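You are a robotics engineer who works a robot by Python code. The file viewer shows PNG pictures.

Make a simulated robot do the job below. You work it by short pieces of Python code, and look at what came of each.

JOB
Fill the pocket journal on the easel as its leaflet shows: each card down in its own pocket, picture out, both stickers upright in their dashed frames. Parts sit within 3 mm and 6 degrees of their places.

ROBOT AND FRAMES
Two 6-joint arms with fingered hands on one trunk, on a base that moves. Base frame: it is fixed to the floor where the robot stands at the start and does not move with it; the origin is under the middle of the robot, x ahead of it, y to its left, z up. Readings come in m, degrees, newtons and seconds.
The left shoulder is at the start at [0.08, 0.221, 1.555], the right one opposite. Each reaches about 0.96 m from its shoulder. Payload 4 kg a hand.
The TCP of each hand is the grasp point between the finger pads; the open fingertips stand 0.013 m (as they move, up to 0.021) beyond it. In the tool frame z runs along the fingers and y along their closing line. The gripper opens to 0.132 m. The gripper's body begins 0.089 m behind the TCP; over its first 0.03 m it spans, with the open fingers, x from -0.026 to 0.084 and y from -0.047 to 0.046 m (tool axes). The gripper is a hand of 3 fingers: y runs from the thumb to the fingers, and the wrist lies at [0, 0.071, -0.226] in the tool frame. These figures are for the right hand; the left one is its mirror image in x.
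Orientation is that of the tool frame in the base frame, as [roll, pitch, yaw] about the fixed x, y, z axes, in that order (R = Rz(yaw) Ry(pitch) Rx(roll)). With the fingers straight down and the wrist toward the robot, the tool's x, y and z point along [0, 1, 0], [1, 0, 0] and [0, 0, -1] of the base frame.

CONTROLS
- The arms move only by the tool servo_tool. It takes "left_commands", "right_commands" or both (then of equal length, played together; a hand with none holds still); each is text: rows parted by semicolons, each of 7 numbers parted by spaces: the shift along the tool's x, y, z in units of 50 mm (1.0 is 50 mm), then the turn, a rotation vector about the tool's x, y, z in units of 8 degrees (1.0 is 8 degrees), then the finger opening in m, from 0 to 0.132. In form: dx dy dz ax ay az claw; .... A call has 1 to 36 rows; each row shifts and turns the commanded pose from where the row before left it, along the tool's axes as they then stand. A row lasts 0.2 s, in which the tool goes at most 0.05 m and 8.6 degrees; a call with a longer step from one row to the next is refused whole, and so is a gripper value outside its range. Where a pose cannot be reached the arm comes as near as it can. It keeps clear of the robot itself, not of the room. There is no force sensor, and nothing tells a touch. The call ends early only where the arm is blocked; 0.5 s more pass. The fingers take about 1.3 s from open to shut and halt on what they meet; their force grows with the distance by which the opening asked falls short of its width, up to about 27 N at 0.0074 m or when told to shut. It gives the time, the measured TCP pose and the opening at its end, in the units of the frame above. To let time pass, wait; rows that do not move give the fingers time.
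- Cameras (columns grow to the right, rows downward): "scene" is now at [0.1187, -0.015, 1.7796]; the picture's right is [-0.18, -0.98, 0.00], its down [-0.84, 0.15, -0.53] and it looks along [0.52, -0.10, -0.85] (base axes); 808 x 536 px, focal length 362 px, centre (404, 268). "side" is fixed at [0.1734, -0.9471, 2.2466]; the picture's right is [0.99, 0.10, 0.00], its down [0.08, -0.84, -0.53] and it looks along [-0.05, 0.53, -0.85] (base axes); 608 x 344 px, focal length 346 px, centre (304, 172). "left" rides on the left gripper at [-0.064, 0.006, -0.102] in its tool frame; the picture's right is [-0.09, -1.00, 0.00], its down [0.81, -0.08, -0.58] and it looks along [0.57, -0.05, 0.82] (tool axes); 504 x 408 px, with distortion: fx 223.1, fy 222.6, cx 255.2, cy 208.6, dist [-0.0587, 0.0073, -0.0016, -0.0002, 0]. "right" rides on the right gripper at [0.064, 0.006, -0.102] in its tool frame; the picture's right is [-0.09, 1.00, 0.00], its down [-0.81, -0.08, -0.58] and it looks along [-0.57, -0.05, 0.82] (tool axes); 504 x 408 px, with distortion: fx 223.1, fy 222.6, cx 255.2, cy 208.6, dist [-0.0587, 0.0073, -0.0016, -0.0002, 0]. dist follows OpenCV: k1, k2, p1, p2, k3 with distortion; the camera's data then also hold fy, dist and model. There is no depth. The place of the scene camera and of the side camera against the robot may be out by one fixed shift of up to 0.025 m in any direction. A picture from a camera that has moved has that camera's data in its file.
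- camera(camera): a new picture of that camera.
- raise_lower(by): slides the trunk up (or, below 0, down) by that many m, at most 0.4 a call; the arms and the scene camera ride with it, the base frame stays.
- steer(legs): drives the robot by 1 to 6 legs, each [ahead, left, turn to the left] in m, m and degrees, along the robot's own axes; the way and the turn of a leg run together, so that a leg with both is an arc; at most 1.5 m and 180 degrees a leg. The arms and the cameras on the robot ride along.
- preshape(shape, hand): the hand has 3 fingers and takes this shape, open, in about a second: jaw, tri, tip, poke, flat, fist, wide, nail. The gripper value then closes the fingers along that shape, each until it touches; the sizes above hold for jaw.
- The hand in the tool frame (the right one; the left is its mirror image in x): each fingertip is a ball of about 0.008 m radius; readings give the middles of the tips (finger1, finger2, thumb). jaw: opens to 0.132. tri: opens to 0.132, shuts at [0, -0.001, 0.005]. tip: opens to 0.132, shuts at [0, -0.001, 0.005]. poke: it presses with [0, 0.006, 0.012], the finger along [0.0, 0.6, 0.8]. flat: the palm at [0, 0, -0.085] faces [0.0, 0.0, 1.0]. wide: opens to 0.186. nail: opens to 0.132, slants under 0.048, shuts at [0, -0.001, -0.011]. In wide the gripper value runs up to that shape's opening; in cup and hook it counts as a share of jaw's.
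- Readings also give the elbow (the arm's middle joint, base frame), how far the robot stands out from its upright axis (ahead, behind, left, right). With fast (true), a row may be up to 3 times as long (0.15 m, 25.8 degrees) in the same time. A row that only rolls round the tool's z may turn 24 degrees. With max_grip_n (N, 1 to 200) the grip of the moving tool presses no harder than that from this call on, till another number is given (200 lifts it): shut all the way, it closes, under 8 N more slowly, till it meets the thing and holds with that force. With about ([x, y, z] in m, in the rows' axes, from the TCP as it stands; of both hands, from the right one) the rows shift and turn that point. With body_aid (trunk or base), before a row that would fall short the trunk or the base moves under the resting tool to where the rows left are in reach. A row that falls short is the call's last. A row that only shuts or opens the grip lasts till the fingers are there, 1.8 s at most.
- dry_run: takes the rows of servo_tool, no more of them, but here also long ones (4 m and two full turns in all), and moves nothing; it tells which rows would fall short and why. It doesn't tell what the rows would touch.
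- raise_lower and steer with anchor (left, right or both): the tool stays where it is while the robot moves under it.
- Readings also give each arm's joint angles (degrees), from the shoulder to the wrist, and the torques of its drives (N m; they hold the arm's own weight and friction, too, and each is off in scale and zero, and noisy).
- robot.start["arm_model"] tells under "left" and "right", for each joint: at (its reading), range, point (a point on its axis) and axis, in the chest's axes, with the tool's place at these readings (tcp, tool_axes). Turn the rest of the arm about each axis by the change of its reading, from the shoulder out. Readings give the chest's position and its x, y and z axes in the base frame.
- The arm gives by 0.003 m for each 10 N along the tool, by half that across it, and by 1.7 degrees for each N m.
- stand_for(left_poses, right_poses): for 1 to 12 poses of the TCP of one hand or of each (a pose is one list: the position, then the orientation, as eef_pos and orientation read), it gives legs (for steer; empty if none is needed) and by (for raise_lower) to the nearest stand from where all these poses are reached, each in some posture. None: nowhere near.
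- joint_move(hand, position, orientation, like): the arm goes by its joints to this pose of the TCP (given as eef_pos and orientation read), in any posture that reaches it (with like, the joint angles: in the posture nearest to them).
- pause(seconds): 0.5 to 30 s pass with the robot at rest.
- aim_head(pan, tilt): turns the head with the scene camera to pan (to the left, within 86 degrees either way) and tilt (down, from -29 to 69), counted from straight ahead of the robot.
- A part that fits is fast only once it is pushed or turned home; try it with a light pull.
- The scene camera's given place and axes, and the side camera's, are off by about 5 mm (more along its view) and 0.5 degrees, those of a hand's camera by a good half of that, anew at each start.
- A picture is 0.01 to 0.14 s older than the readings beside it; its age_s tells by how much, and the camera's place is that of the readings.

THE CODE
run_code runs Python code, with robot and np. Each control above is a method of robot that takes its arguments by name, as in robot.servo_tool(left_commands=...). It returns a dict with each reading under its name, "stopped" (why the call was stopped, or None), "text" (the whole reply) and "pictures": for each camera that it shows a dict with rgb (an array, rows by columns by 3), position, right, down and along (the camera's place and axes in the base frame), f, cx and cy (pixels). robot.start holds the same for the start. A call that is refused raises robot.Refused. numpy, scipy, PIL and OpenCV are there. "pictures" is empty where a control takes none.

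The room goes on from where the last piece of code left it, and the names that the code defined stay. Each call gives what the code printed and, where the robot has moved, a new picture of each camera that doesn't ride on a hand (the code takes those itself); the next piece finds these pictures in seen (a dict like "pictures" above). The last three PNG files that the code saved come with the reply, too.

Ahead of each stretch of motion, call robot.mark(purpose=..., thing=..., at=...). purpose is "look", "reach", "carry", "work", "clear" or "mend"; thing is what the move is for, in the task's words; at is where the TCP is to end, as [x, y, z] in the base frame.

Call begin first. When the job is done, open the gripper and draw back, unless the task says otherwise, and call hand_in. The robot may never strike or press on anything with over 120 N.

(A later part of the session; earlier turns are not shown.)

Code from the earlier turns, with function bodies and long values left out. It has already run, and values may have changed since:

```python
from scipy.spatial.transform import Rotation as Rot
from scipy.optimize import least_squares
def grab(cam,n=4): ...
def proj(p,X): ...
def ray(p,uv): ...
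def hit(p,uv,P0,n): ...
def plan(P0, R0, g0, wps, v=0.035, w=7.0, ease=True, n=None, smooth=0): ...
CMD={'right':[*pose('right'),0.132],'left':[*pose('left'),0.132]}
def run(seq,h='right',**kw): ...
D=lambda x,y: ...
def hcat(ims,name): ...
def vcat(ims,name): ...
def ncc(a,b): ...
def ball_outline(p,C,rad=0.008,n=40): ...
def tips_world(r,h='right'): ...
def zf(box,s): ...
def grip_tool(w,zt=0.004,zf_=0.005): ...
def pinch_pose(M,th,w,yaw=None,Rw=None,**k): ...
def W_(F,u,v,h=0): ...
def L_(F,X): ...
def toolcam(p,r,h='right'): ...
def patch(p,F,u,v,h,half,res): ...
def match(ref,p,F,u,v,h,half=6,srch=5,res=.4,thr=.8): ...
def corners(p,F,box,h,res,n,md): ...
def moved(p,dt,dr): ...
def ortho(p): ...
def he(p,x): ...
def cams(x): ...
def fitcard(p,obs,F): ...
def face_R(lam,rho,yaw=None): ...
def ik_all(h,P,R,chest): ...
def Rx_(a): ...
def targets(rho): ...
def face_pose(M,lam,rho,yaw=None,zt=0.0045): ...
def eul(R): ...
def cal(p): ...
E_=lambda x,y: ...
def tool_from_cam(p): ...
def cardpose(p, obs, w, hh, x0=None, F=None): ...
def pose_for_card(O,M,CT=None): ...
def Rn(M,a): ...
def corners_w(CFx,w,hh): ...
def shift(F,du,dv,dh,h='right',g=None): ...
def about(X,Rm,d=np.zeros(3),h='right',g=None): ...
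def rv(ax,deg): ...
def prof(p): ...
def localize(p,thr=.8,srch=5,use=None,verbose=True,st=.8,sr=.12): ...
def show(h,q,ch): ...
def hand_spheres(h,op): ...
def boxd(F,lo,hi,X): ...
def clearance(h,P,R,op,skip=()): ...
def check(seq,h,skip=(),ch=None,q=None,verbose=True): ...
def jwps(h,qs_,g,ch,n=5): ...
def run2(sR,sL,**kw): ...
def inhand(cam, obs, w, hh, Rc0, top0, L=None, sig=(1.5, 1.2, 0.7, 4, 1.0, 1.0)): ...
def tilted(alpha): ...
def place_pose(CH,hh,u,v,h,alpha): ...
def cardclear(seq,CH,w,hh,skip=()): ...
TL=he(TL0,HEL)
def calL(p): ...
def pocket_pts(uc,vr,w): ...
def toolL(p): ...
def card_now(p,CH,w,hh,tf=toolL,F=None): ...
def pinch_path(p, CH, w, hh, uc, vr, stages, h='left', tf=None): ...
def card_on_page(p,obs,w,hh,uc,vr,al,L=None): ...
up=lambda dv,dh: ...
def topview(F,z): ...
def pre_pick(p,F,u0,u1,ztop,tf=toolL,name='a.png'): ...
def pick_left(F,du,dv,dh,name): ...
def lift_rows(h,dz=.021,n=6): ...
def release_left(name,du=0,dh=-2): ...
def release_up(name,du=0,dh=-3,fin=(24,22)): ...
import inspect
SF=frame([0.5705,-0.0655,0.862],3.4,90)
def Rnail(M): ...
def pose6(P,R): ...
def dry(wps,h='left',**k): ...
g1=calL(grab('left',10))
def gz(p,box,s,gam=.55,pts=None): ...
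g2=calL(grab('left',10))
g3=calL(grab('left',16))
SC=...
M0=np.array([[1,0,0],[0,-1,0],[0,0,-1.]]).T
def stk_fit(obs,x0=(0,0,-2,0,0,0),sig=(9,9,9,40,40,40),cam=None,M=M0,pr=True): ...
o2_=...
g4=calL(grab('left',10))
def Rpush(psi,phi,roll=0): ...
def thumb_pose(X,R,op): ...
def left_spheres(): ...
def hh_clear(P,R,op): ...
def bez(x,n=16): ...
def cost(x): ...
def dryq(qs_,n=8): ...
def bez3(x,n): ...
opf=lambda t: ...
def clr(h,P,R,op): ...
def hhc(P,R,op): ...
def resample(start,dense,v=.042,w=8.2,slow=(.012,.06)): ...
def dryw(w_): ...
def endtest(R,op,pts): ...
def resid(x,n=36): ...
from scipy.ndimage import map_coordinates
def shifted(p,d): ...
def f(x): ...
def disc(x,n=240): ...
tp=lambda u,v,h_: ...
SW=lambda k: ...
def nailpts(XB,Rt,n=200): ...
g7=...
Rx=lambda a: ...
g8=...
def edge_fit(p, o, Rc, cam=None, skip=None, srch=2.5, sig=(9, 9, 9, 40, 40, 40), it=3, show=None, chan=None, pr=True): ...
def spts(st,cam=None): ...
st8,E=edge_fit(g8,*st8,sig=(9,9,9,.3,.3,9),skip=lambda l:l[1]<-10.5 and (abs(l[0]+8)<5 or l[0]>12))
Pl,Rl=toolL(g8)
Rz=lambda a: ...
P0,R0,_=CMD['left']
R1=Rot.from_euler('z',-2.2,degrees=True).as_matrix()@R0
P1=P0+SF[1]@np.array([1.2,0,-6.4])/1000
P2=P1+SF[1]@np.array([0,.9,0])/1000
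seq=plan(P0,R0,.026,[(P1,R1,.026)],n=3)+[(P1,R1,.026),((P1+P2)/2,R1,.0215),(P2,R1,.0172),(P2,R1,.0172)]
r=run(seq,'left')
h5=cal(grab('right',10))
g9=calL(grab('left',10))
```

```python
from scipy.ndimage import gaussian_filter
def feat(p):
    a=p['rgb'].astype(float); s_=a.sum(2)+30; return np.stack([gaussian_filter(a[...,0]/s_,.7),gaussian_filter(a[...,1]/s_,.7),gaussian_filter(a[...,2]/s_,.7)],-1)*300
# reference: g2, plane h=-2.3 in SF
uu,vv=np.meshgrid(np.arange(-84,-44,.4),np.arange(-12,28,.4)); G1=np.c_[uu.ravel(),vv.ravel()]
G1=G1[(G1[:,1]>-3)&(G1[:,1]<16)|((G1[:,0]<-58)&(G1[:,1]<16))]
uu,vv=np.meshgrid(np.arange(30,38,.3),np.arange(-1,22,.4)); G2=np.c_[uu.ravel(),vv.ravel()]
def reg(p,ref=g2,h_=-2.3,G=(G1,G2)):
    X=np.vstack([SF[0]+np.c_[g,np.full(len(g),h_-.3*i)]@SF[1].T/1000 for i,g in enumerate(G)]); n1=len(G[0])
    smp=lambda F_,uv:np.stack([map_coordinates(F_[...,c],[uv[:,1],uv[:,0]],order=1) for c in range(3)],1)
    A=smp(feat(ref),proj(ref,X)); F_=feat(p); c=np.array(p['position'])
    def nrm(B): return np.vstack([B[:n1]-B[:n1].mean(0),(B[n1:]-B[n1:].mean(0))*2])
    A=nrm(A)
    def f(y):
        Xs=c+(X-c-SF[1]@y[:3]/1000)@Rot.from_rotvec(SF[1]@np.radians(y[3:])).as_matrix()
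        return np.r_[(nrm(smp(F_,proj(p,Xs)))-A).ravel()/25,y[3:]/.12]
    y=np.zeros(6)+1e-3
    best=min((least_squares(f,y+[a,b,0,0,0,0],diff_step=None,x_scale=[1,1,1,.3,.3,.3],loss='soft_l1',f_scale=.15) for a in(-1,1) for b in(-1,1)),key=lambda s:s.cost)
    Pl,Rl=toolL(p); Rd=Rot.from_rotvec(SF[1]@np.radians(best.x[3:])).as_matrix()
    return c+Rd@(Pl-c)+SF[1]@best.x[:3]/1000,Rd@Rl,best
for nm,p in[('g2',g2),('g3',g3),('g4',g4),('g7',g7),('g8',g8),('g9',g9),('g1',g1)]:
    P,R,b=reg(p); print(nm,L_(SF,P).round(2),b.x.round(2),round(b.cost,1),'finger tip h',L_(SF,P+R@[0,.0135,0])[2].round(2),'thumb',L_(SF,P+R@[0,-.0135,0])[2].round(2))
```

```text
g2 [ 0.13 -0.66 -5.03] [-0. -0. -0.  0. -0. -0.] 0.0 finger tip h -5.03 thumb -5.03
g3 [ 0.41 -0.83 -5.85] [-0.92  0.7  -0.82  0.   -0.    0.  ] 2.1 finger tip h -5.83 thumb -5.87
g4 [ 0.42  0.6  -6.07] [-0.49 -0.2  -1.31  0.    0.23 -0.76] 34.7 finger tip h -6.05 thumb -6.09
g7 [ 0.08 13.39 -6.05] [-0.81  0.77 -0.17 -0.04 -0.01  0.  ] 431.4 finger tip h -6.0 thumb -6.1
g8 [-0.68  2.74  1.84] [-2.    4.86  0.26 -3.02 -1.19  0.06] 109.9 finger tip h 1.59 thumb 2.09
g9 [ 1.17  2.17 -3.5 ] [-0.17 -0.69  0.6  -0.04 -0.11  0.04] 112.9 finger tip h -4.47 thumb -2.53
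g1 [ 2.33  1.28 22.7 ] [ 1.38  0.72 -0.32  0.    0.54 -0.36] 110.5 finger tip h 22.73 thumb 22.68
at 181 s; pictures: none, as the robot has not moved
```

```python
src=inspect.getsource(reg).replace('y[3:]/.12','y[3:]/.012').replace("for a in(-1,1) for b in(-1,1)","for a in(-1.5,0,1.5) for b in(-1.5,0,1.5)").replace("loss='soft_l1',f_scale=.15","loss='linear'")
exec(src)
def lv(p,nm=''):
    P,R,b=reg(p); print(nm,L_(SF,P).round(2),b.x.round(2),round(b.cost,1),'finger pt',L_(SF,P+R@[0,.0135,0]).round(2),'thumb pt',L_(SF,P+R@[0,-.0135,0]).round(2)); return P,R
for nm,p in[('g3',g3),('g8',g8),('g9',g9)]: lv(p,nm)
P0,R0,_=CMD['left']; R1=R0@Rx(2.5); P1=P0+SF[1]@np.array([0,1.5,-1.6])/1000
seq=[(P0,R0,.024),(P0,R0,.024)]+plan(P0,R0,.024,[(P1,R1,.024)],n=2)
robot.mark(purpose='mend',thing='green tree sticker',at=P1.tolist())
r=run(seq,'left',max_grip_n=1.5); print(r['left_fingertips'])
h6=cal(grab('right',10)); h6['read']=r; g10=calL(grab('left',10)); g10['read']=r
lv(g10,'g10')
hcat([gz(h6,(160,115,270,195),11,gam=.55)],'a.png')
hcat([gz(g10,(195,150,325,250),10,gam=.7)],'b.png')
```

```text
g3 [ 0.41 -0.83 -5.85] [-0.91  0.7  -0.82  0.    0.    0.  ] 2.1 finger pt [  0.46 -14.33  -5.84] thumb pt [ 0.35 12.67 -5.87]
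g8 [-0.49  2.08  2.79] [ 0.42 -1.47  2.07 -0.   -0.    0.  ] 177.4 finger pt [ -0.46 -11.39   1.84] thumb pt [-0.53 15.54  3.75]
g9 [ 0.6   2.04 -4.82] [-0.58 -0.86 -0.62  0.01 -0.02 -0.  ] 223.1 finger pt [  0.13 -11.41  -5.8 ] thumb pt [ 1.07 15.5  -3.84]
t 182.0 stopped None left P [ 0.5733 -0.0664  0.8565] err mm [-1.3 -1.3  0.9] rot err [ 0.1  0.  -0.3] grip 0.0247 q [-52.6, -10.4, 0.0, 105.7, -38.8, -68.5, -120.7] chest [0.2073, -0.0403, 1.4535]
[[-0.0117, 0.0201, -0.0099], [0.0121, 0.0206, -0.0109], [0.0011, -0.0221, -0.0122]]
g10 [ 1.56  3.78 -4.86] [-1.43 -0.37  2.01 -0.   -0.    0.  ] 2025.9 finger pt [ 0.98 -9.62 -6.4 ] thumb pt [ 2.15 17.17 -3.32]
at 182 s; pictures: scene, side, a.png, b.png
```

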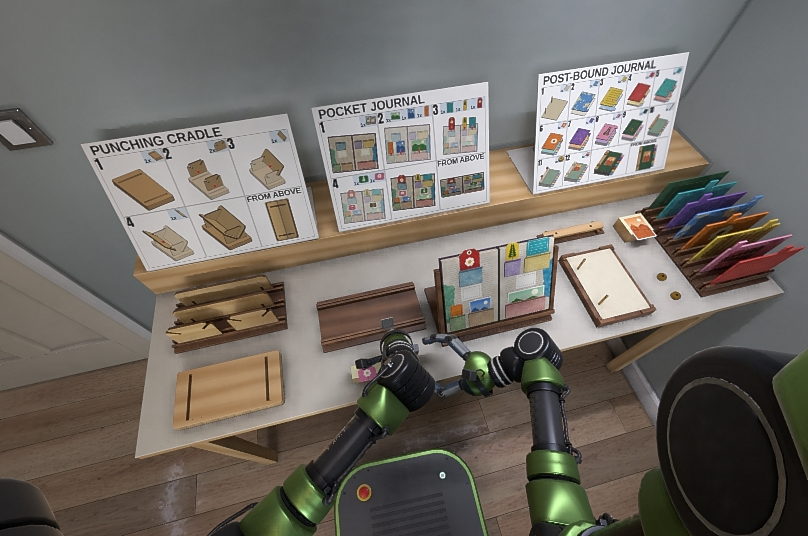

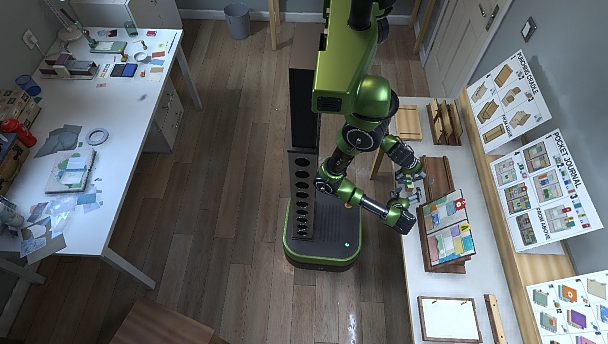

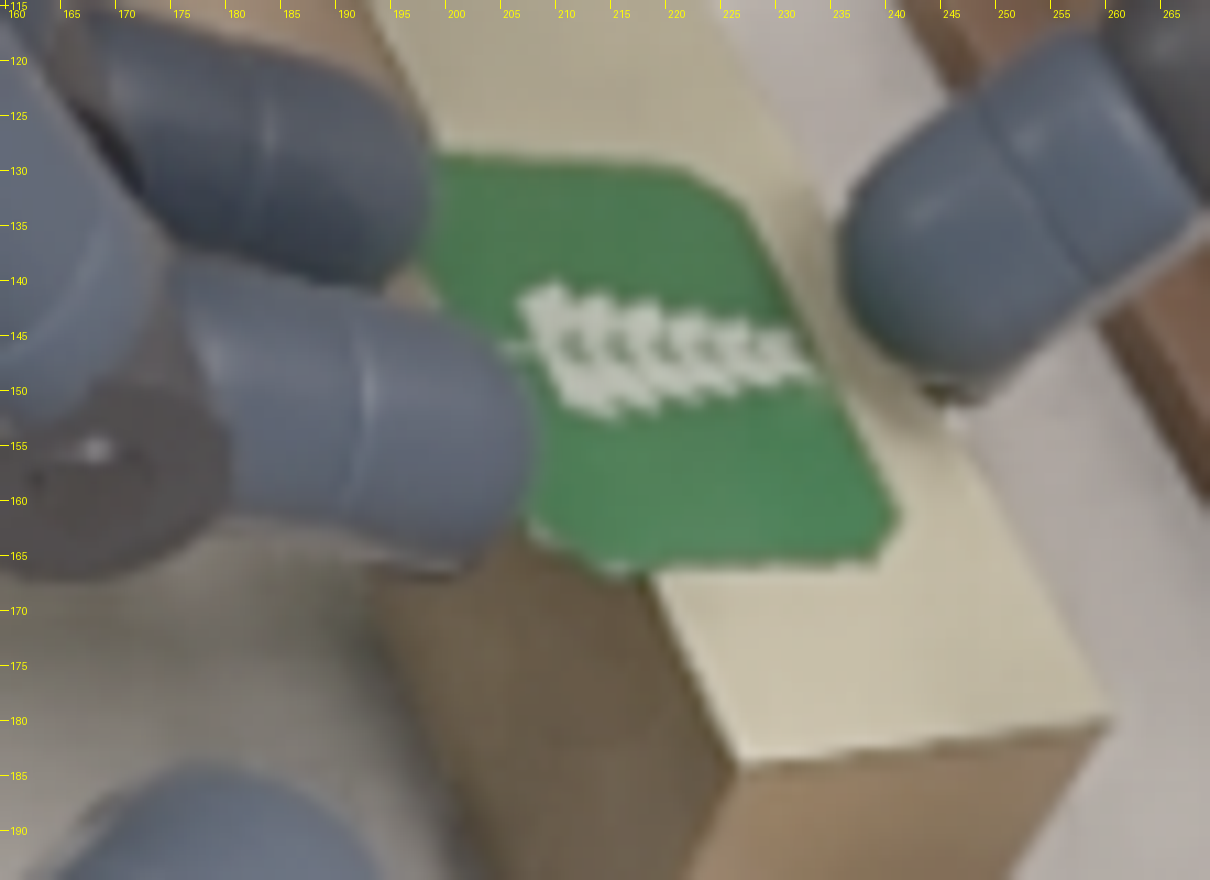

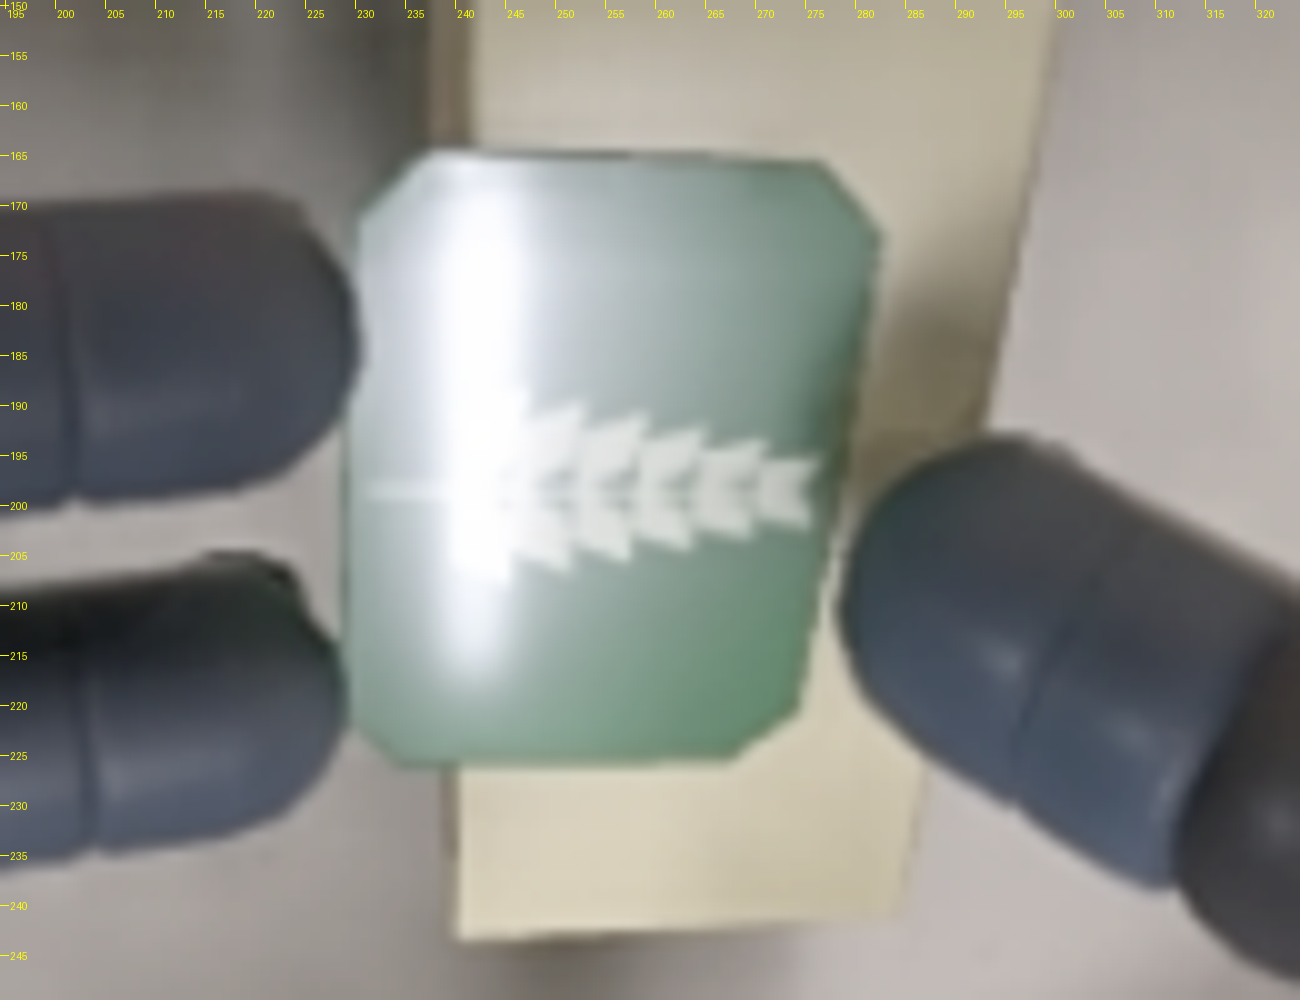

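```python
P0,R0,_=CMD['left']; P1=P0+SF[1]@np.array([0,1.2,0])/1000
X=P1+R0@np.array([0,-.0145,0]); R2=R0@Rx(3); P2=X-R2@np.array([0,-.0145,0])
seq=[((P0+P1)/2,R0,.0205),(P1,R0,.0205),(P1,R0,.0205)]+plan(P1,R0,.0205,[(P2,R2,.0205)],n=2)
robot.mark(purpose='mend',thing='green tree sticker',at=P2.tolist())
r=run(seq,'left'); print(r['left_fingertips'])
h7=cal(grab('right',10)); h7['read']=r; g11=calL(grab('left',10)); g11['read']=r
hcat([gz(h7,(160,115,270,195),11,gam=.55)],'a.png')
hcat([gz(g11,(195,150,325,250),10,gam=.7)],'b.png')
```

```text
t 188.3 stopped None left P [ 0.5746 -0.0669  0.8544] err mm [-1.3 -1.9 -0.4] rot err [-0.   0.   0.1] grip 0.0245 q [-54.1, -11.2, 0.0, 105.3, -42.5, -67.3, -117.4] chest [0.2071, -0.0399, 1.4541]
[[-0.0114, 0.0199, -0.0111], [0.0118, 0.0193, -0.0105], [0.0001, -0.02, -0.0134]]
at 188 s; pictures: scene, side, a.png, b.png
```

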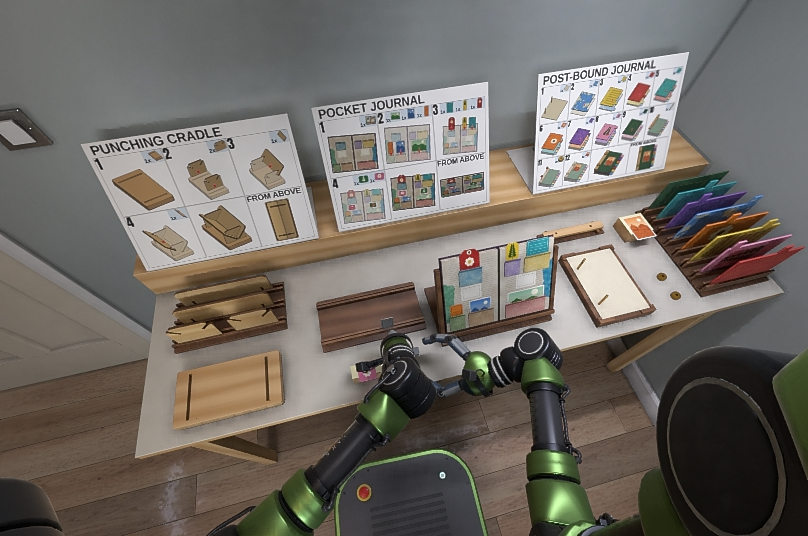

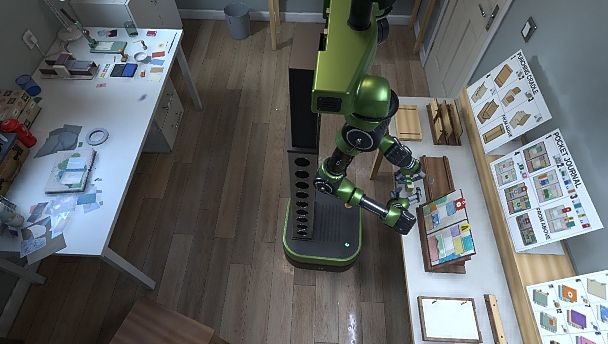

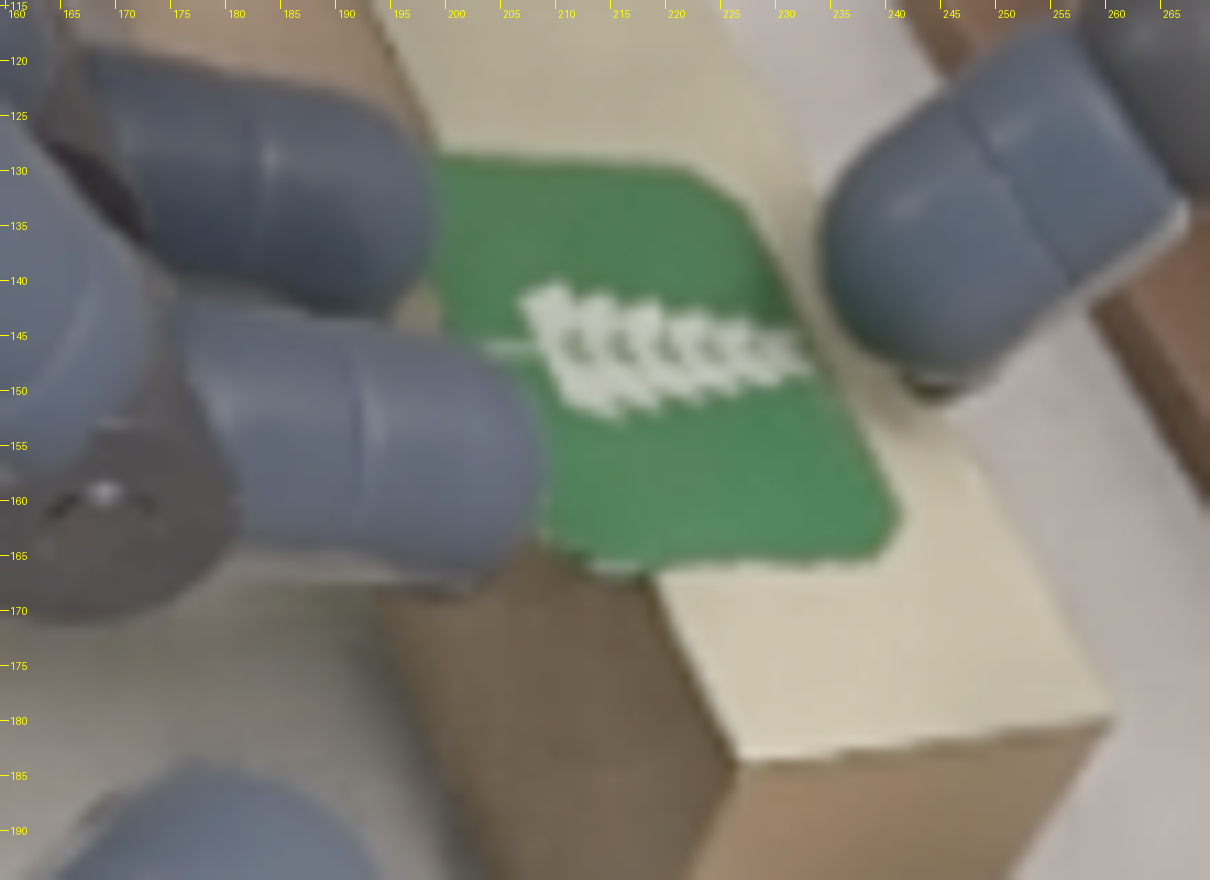

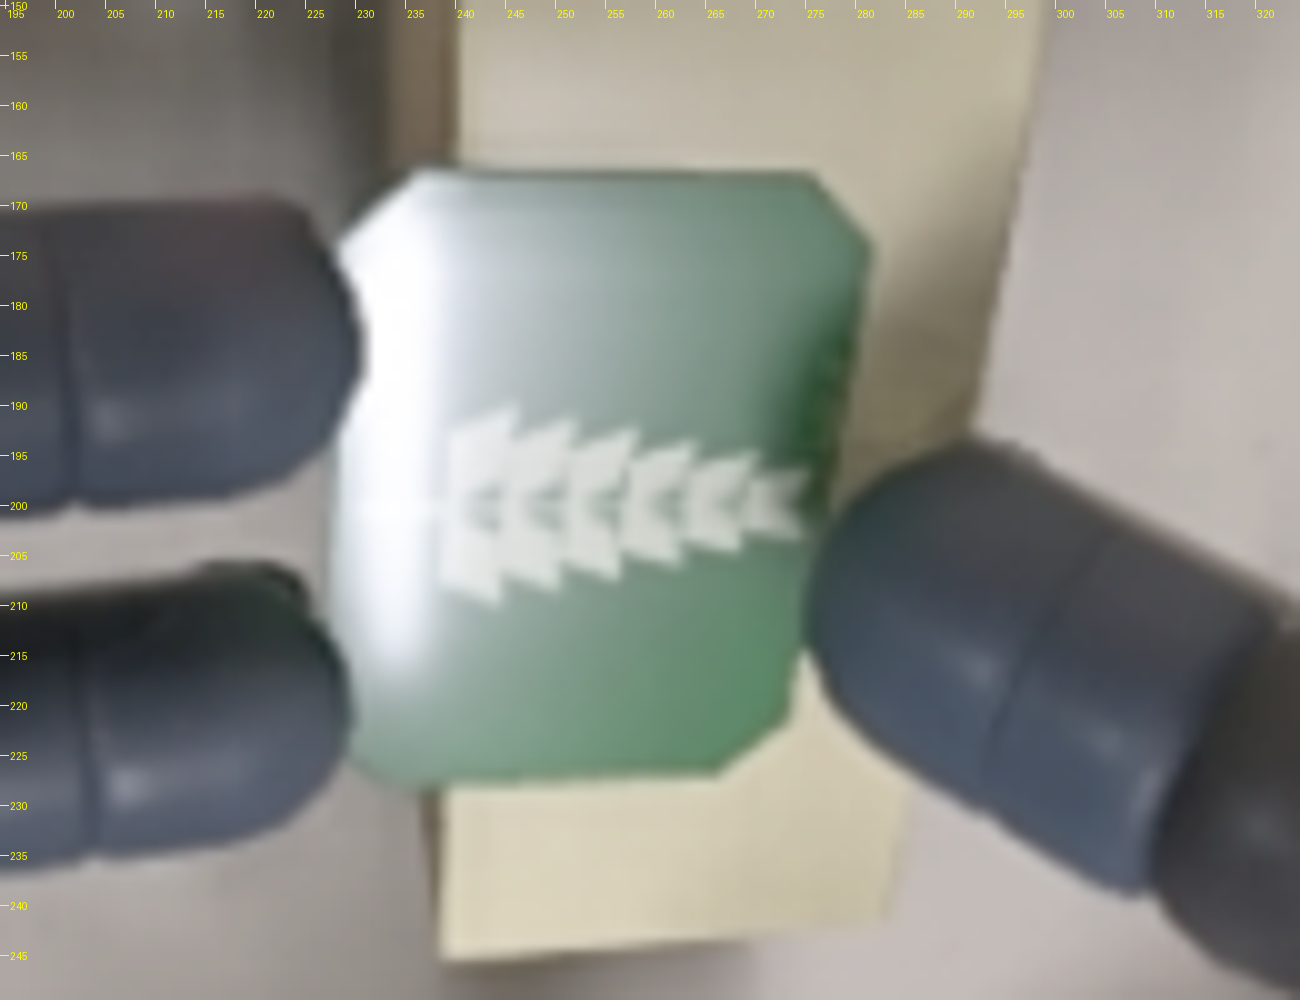

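```python
P0,R0,_=CMD['left']; P1=P0+SF[1]@np.array([0,1.4,0])/1000
X=P1+R0@np.array([0,-.004,-.002]); R2=R0@Rx(3); P2=X-R2@np.array([0,-.004,-.002])
seq=[(P1,R0,.0205),((P1+P2)/2,R0@Rx(1.5),.0205),(P2,R2,.0205)]
robot.mark(purpose='mend',thing='green tree sticker',at=P2.tolist())
r=run(seq,'left'); print(r['left_fingertips'])
h8=cal(grab('right',10)); h8['read']=r; g12=calL(grab('left',10)); g12['read']=r
hcat([gz(h8,(160,115,270,195),11,gam=.55)],'a.png')
hcat([gz(g12,(195,150,325,250),10,gam=.7)],'b.png')
```

```text
t 189.3 stopped None left P [ 0.5753 -0.0673  0.8548] err mm [-2.1 -2.4  0.1] rot err [-0.01  0.3   0.  ] grip 0.0244 q [-55.6, -11.9, 0.0, 104.9, -46.1, -66.2, -114.3] chest [0.2068, -0.0397, 1.4541]
[[-0.0116, 0.0203, -0.0116], [0.0116, 0.021, -0.0114], [0.0001, -0.02, -0.0134]]
at 189 s; pictures: scene, side, a.png, b.png
```

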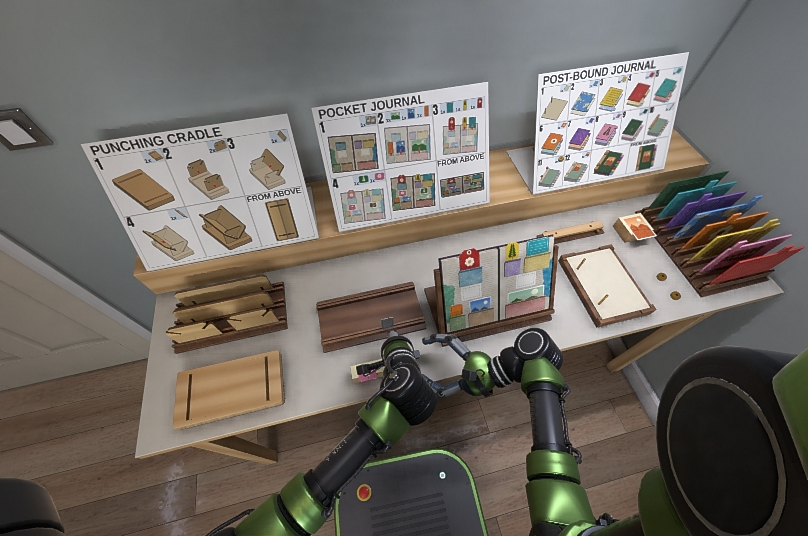

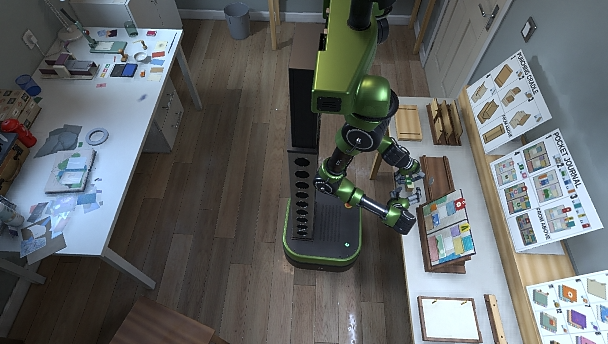

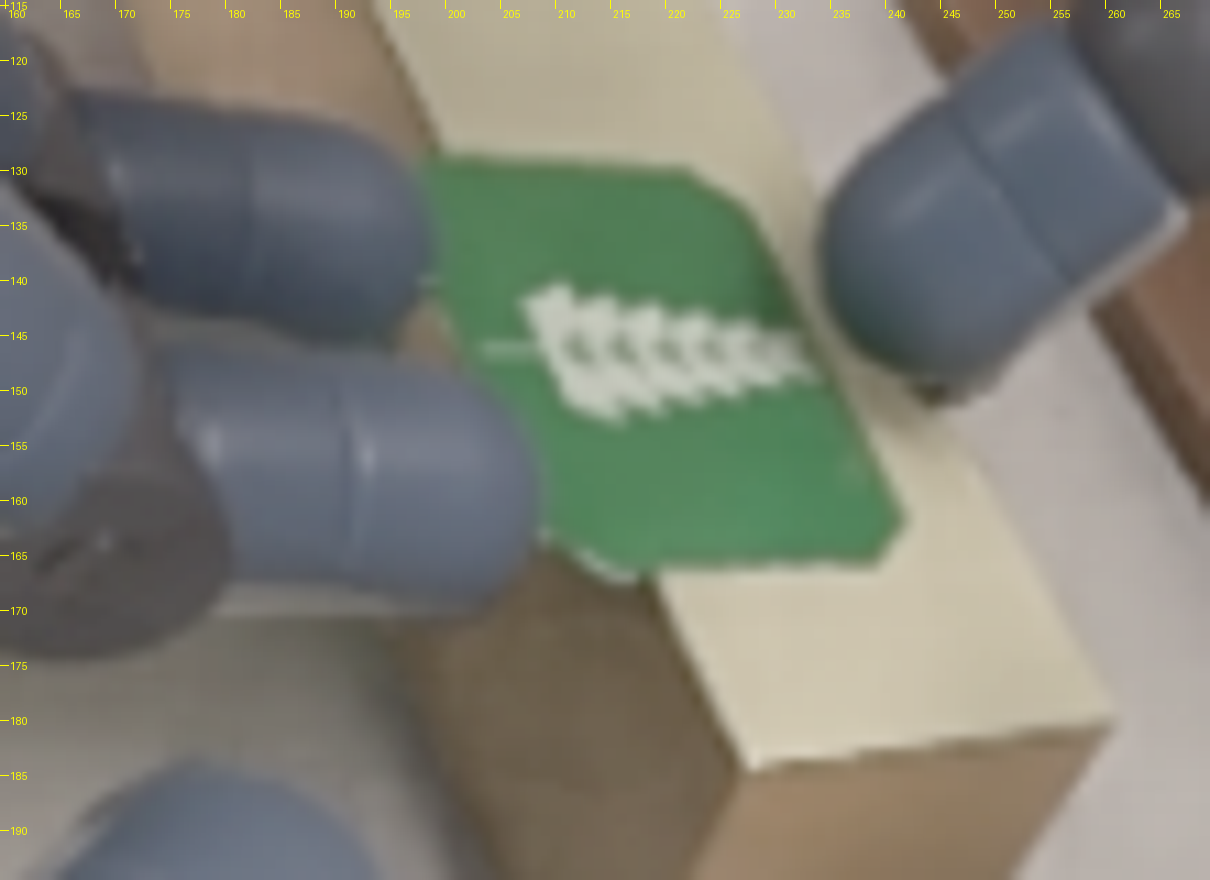

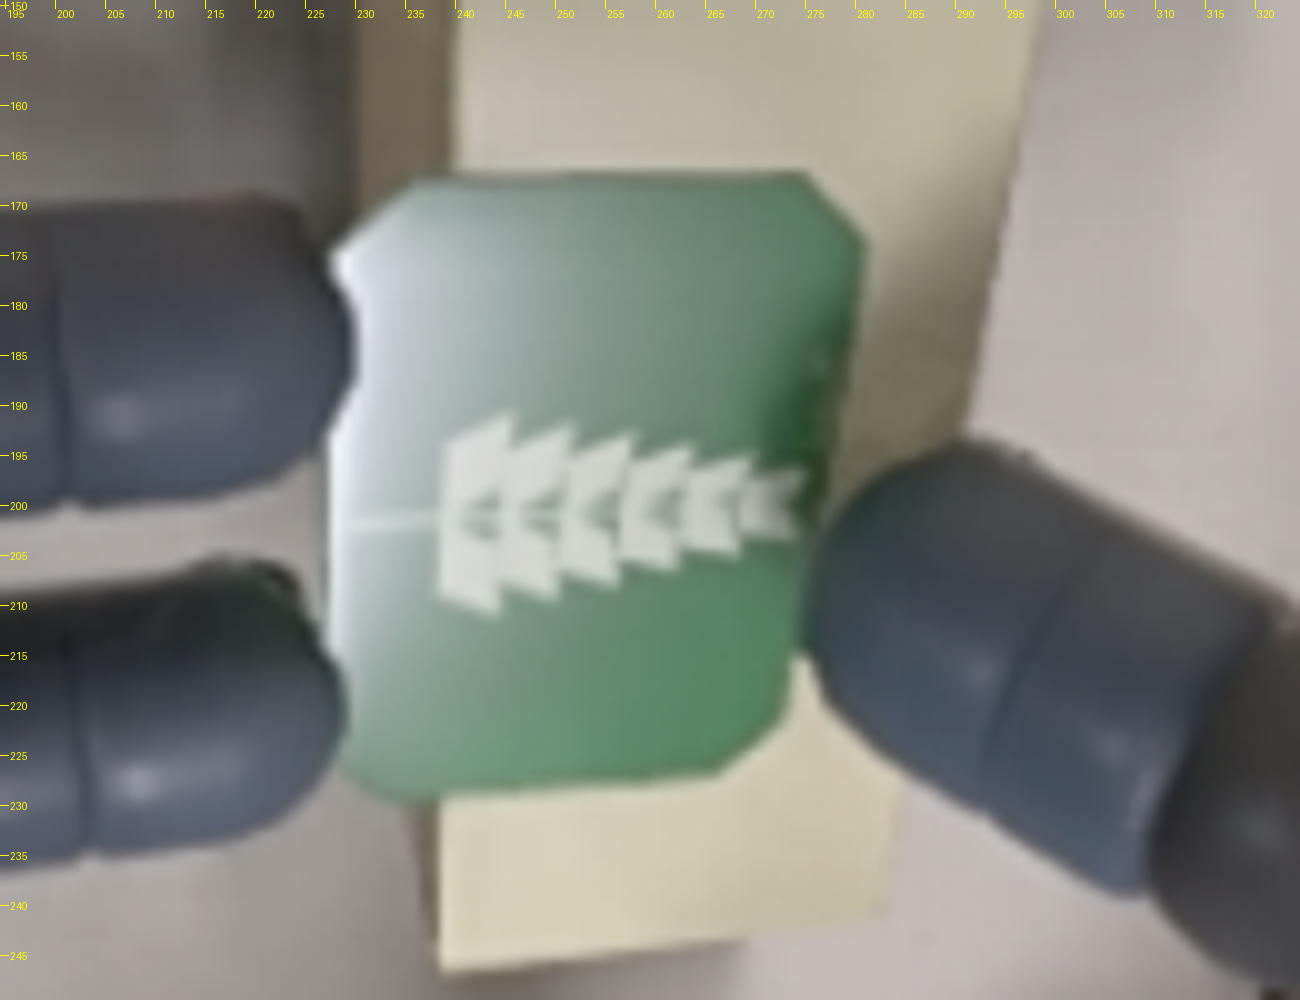

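```python
P0,R0,_=CMD['left']
tpv=np.array([0,-.0165,0]); X=P0+R0@tpv+[0,0,.0003]; R1=R0@Rx(-5.5); P1=X-R1@tpv; P2=P1+SF[1]@np.array([0,1.6,0])/1000
seq=[((P0+P1)/2,R0@Rx(-2.75),.0225),(P1,R1,.0225),((P1+P2)/2,R1,.0225),(P2,R1,.0225)]
robot.mark(purpose='mend',thing='green tree sticker',at=P2.tolist())
r=run(seq,'left',max_grip_n=4); print(r['left_fingertips'])
h9=cal(grab('right',10)); h9['read']=r; g13=calL(grab('left',10)); g13['read']=r
hcat([gz(h9,(160,115,270,195),11,gam=.55)],'a.png')
hcat([gz(g13,(195,150,325,250),10,gam=.7)],'b.png')
```

```text
t 190.7 stopped None left P [ 0.5766 -0.0661  0.8563] err mm [-2.2 -1.3 -0.2] rot err [0.1 0.1 0. ] grip 0.0236 q [-52.4, -10.3, 0.0, 105.4, -39.1, -68.2, -120.5] chest [0.2067, -0.04, 1.4541]
[[-0.0123, 0.0205, -0.01], [0.0123, 0.0211, -0.0099], [0.001, -0.02, -0.0119]]
at 191 s; pictures: scene, side, a.png, b.png
```

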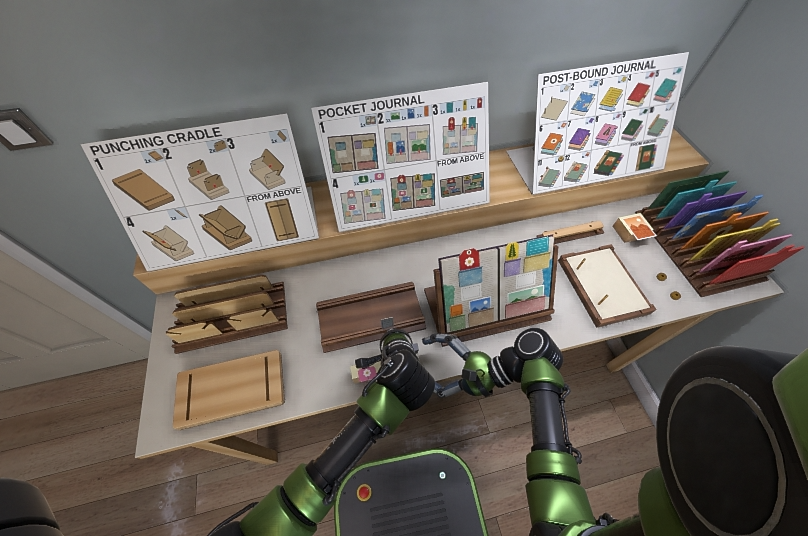

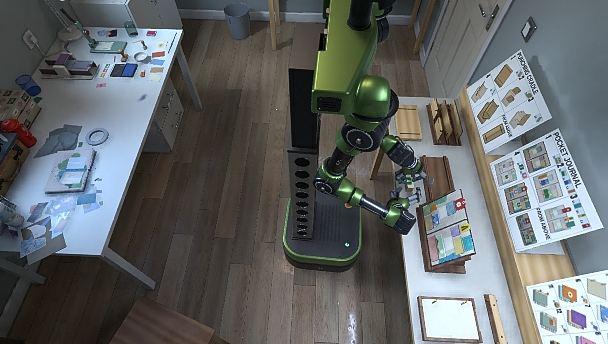

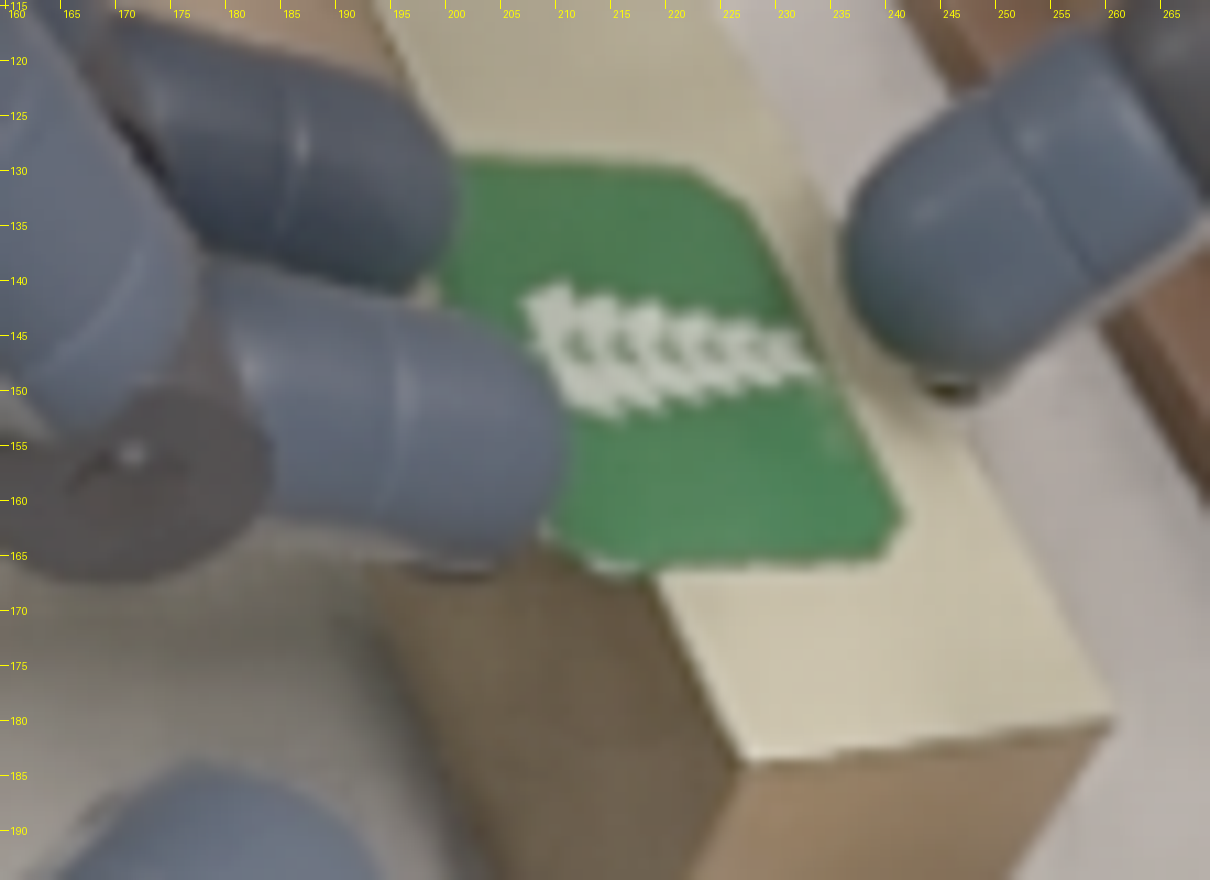

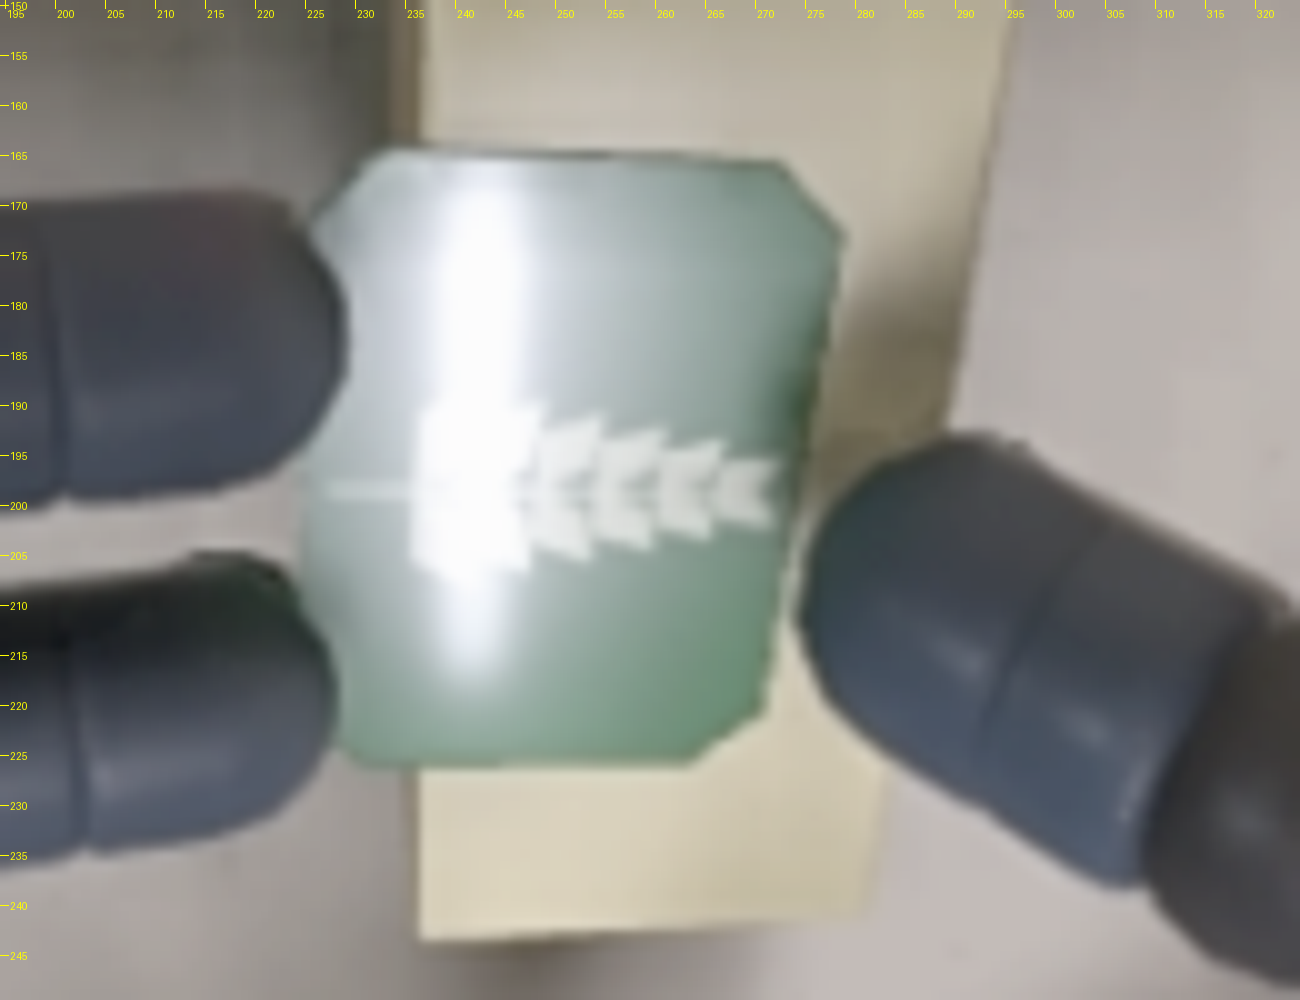

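```python
P0,R0,_=CMD['left']; P1=P0+SF[1]@np.array([0,.7,0])/1000; P2=P1+SF[1]@np.array([0,.3,-1.6])/1000
seq=[(P0,R0,.0205),(P1,R0,.0205),((P1+P2)/2,R0,.0205),(P2,R0,.0205)]
robot.mark(purpose='mend',thing='green tree sticker',at=P2.tolist())
r=run(seq,'left'); print(r['left_fingertips'])
h10=cal(grab('right',10)); h10['read']=r; g14=calL(grab('left',10)); g14['read']=r
hcat([gz(h10,(160,115,270,195),11,gam=.55)],'a.png')
hcat([gz(g14,(195,150,325,250),10,gam=.7)],'b.png')
```

```text
t 192.2 stopped None left P [ 0.579  -0.066   0.8566] err mm [-0.8 -1.3  1.7] rot err [ 0.  -0.1 -0.1] grip 0.0197 q [-52.2, -10.1, 0.0, 105.1, -39.3, -67.9, -120.5] chest [0.207, -0.0396, 1.4542]
[[-0.0116, 0.0185, -0.0107], [0.0119, 0.018, -0.0109], [0.0005, -0.0174, -0.0126]]
at 192 s; pictures: scene, side, a.png, b.png
```

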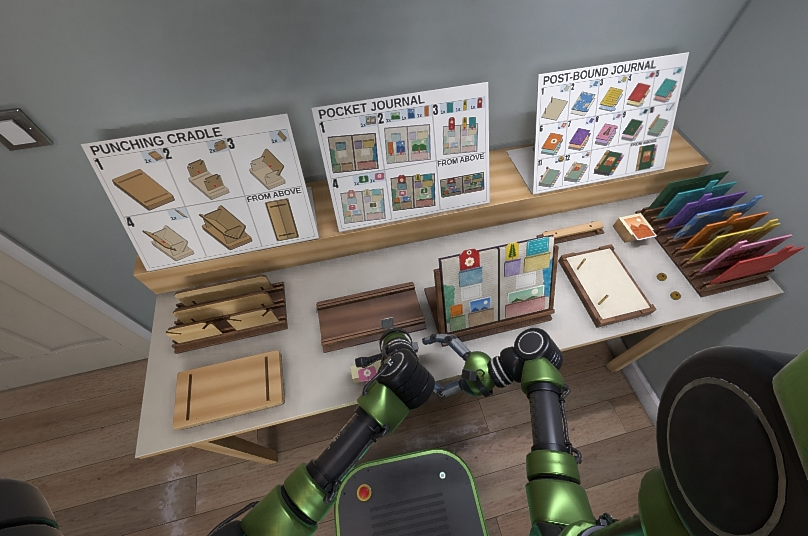

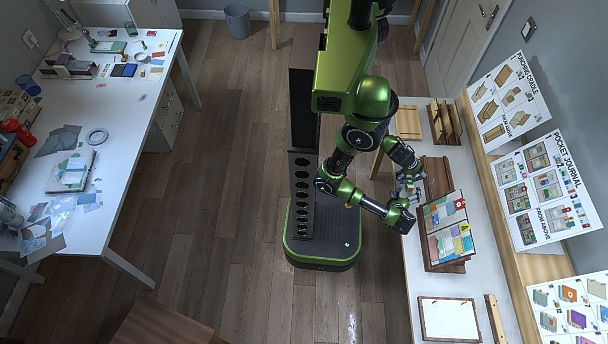

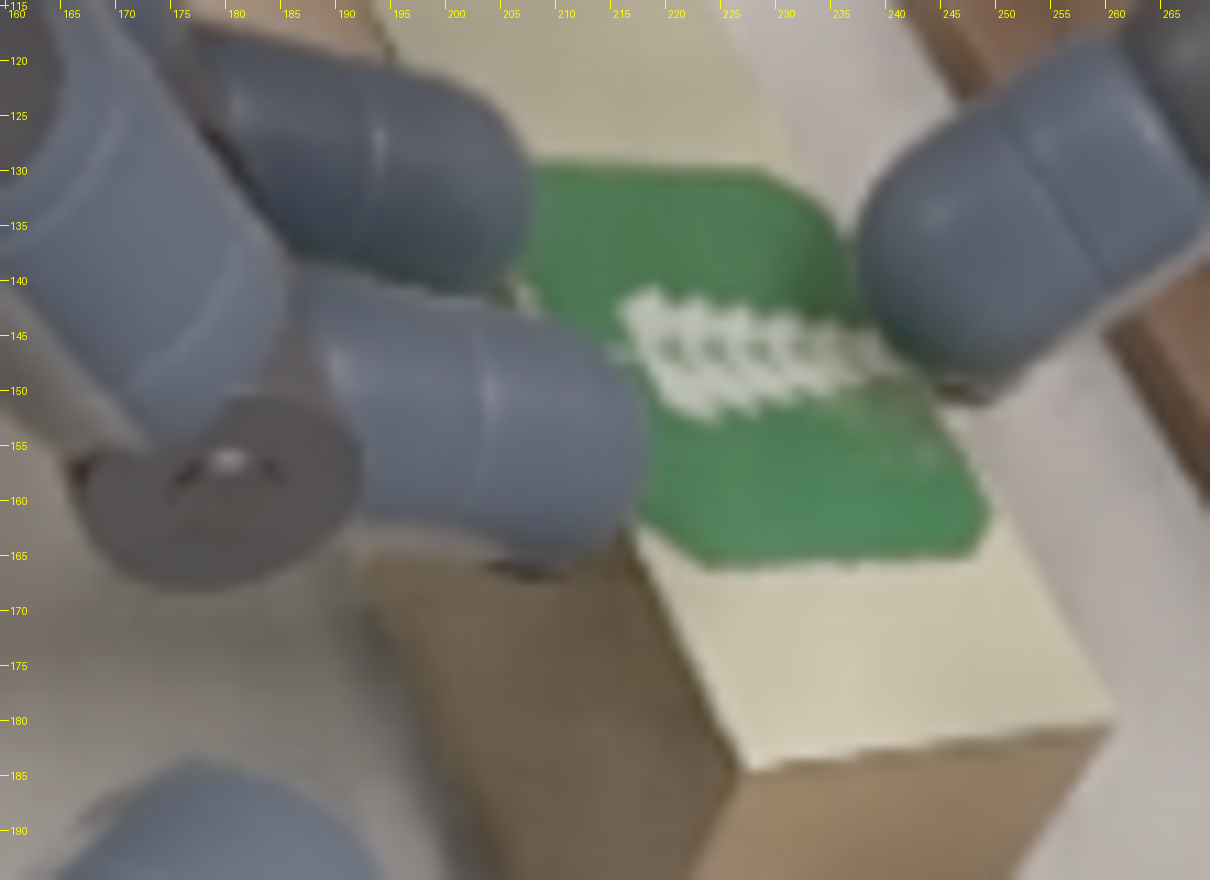

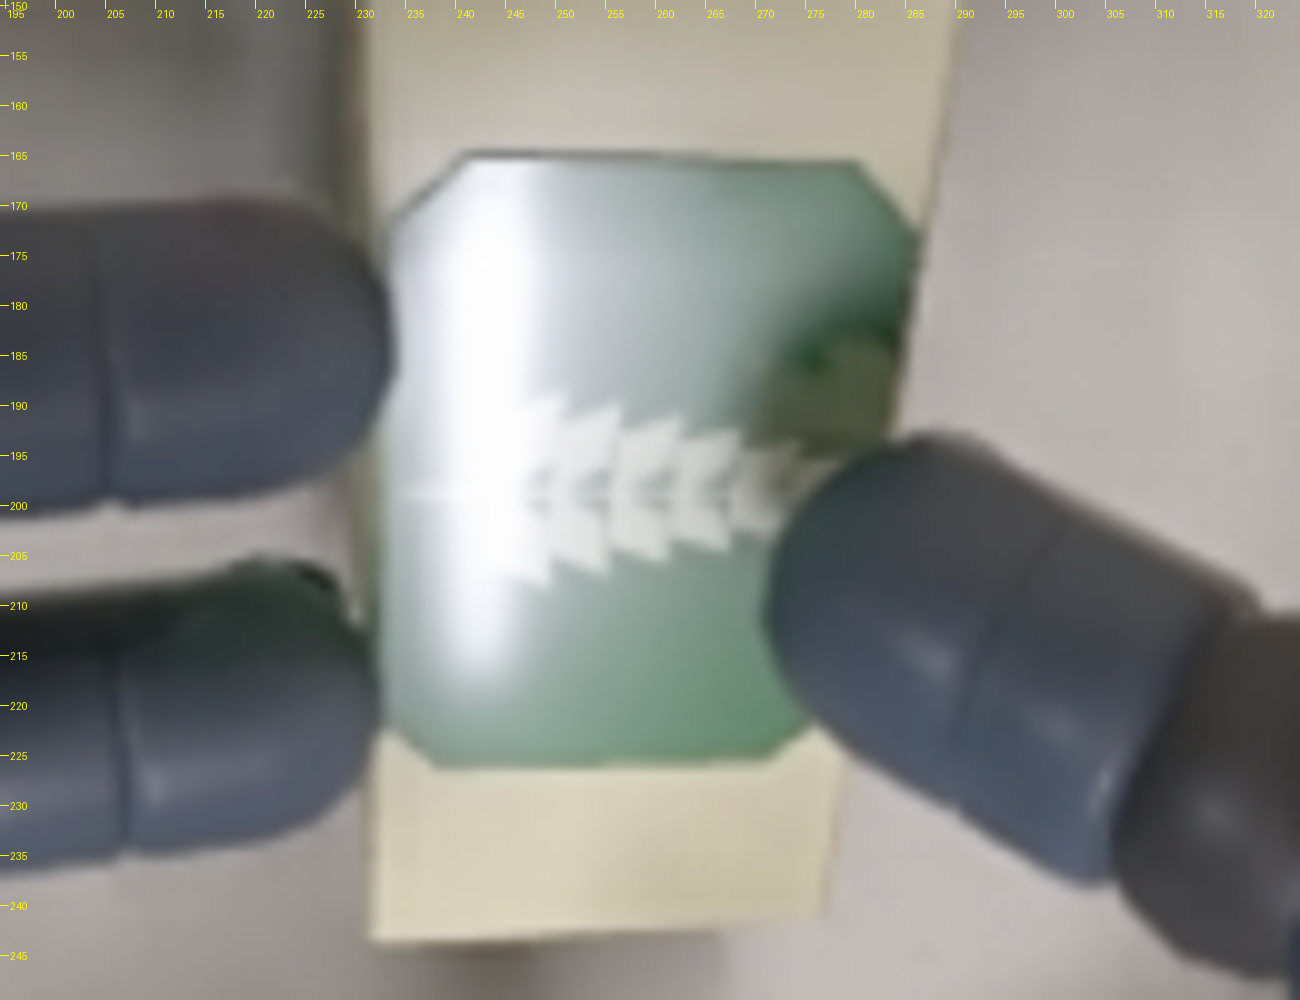

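```python
P0,R0,_=CMD['left']; R1=R0@Rx(-4); up=P0+[0,0,.003]; P1=P0+SF[1]@np.array([0,1.8,3])/1000; P2=P1+[0,0,-.0055]
seq=[(up,R0,.0205),((up+P1)/2,R0@Rx(-2),.031),(P1,R1,.031),(P1,R1,.031),((P1+P2)/2,R1,.031),(P2,R1,.031)]
robot.mark(purpose='mend',thing='green tree sticker',at=P2.tolist())
r=run(seq,'left'); print(r['left_fingertips'])
h11=cal(grab('right',10)); h11['read']=r; g15=calL(grab('left',10)); g15['read']=r
hcat([gz(h11,(170,115,280,195),11,gam=.55)],'a.png')
hcat([gz(g15,(195,150,325,250),10,gam=.7)],'b.png')
```

```text
t 193.8 stopped None left P [ 0.582  -0.0648  0.8517] err mm [ 0.5 -0.2 -0.7] rot err [-0.   0.2  0.1] grip 0.0308 q [-49.7, -8.5, 0.0, 104.2, -34.3, -69.0, -124.4] chest [0.2084, -0.0397, 1.4539]
[[-0.0122, 0.0247, -0.0097], [0.0115, 0.0239, -0.0097], [-0.0008, -0.0253, -0.0107]]
at 194 s; pictures: scene, side, a.png, b.png
```

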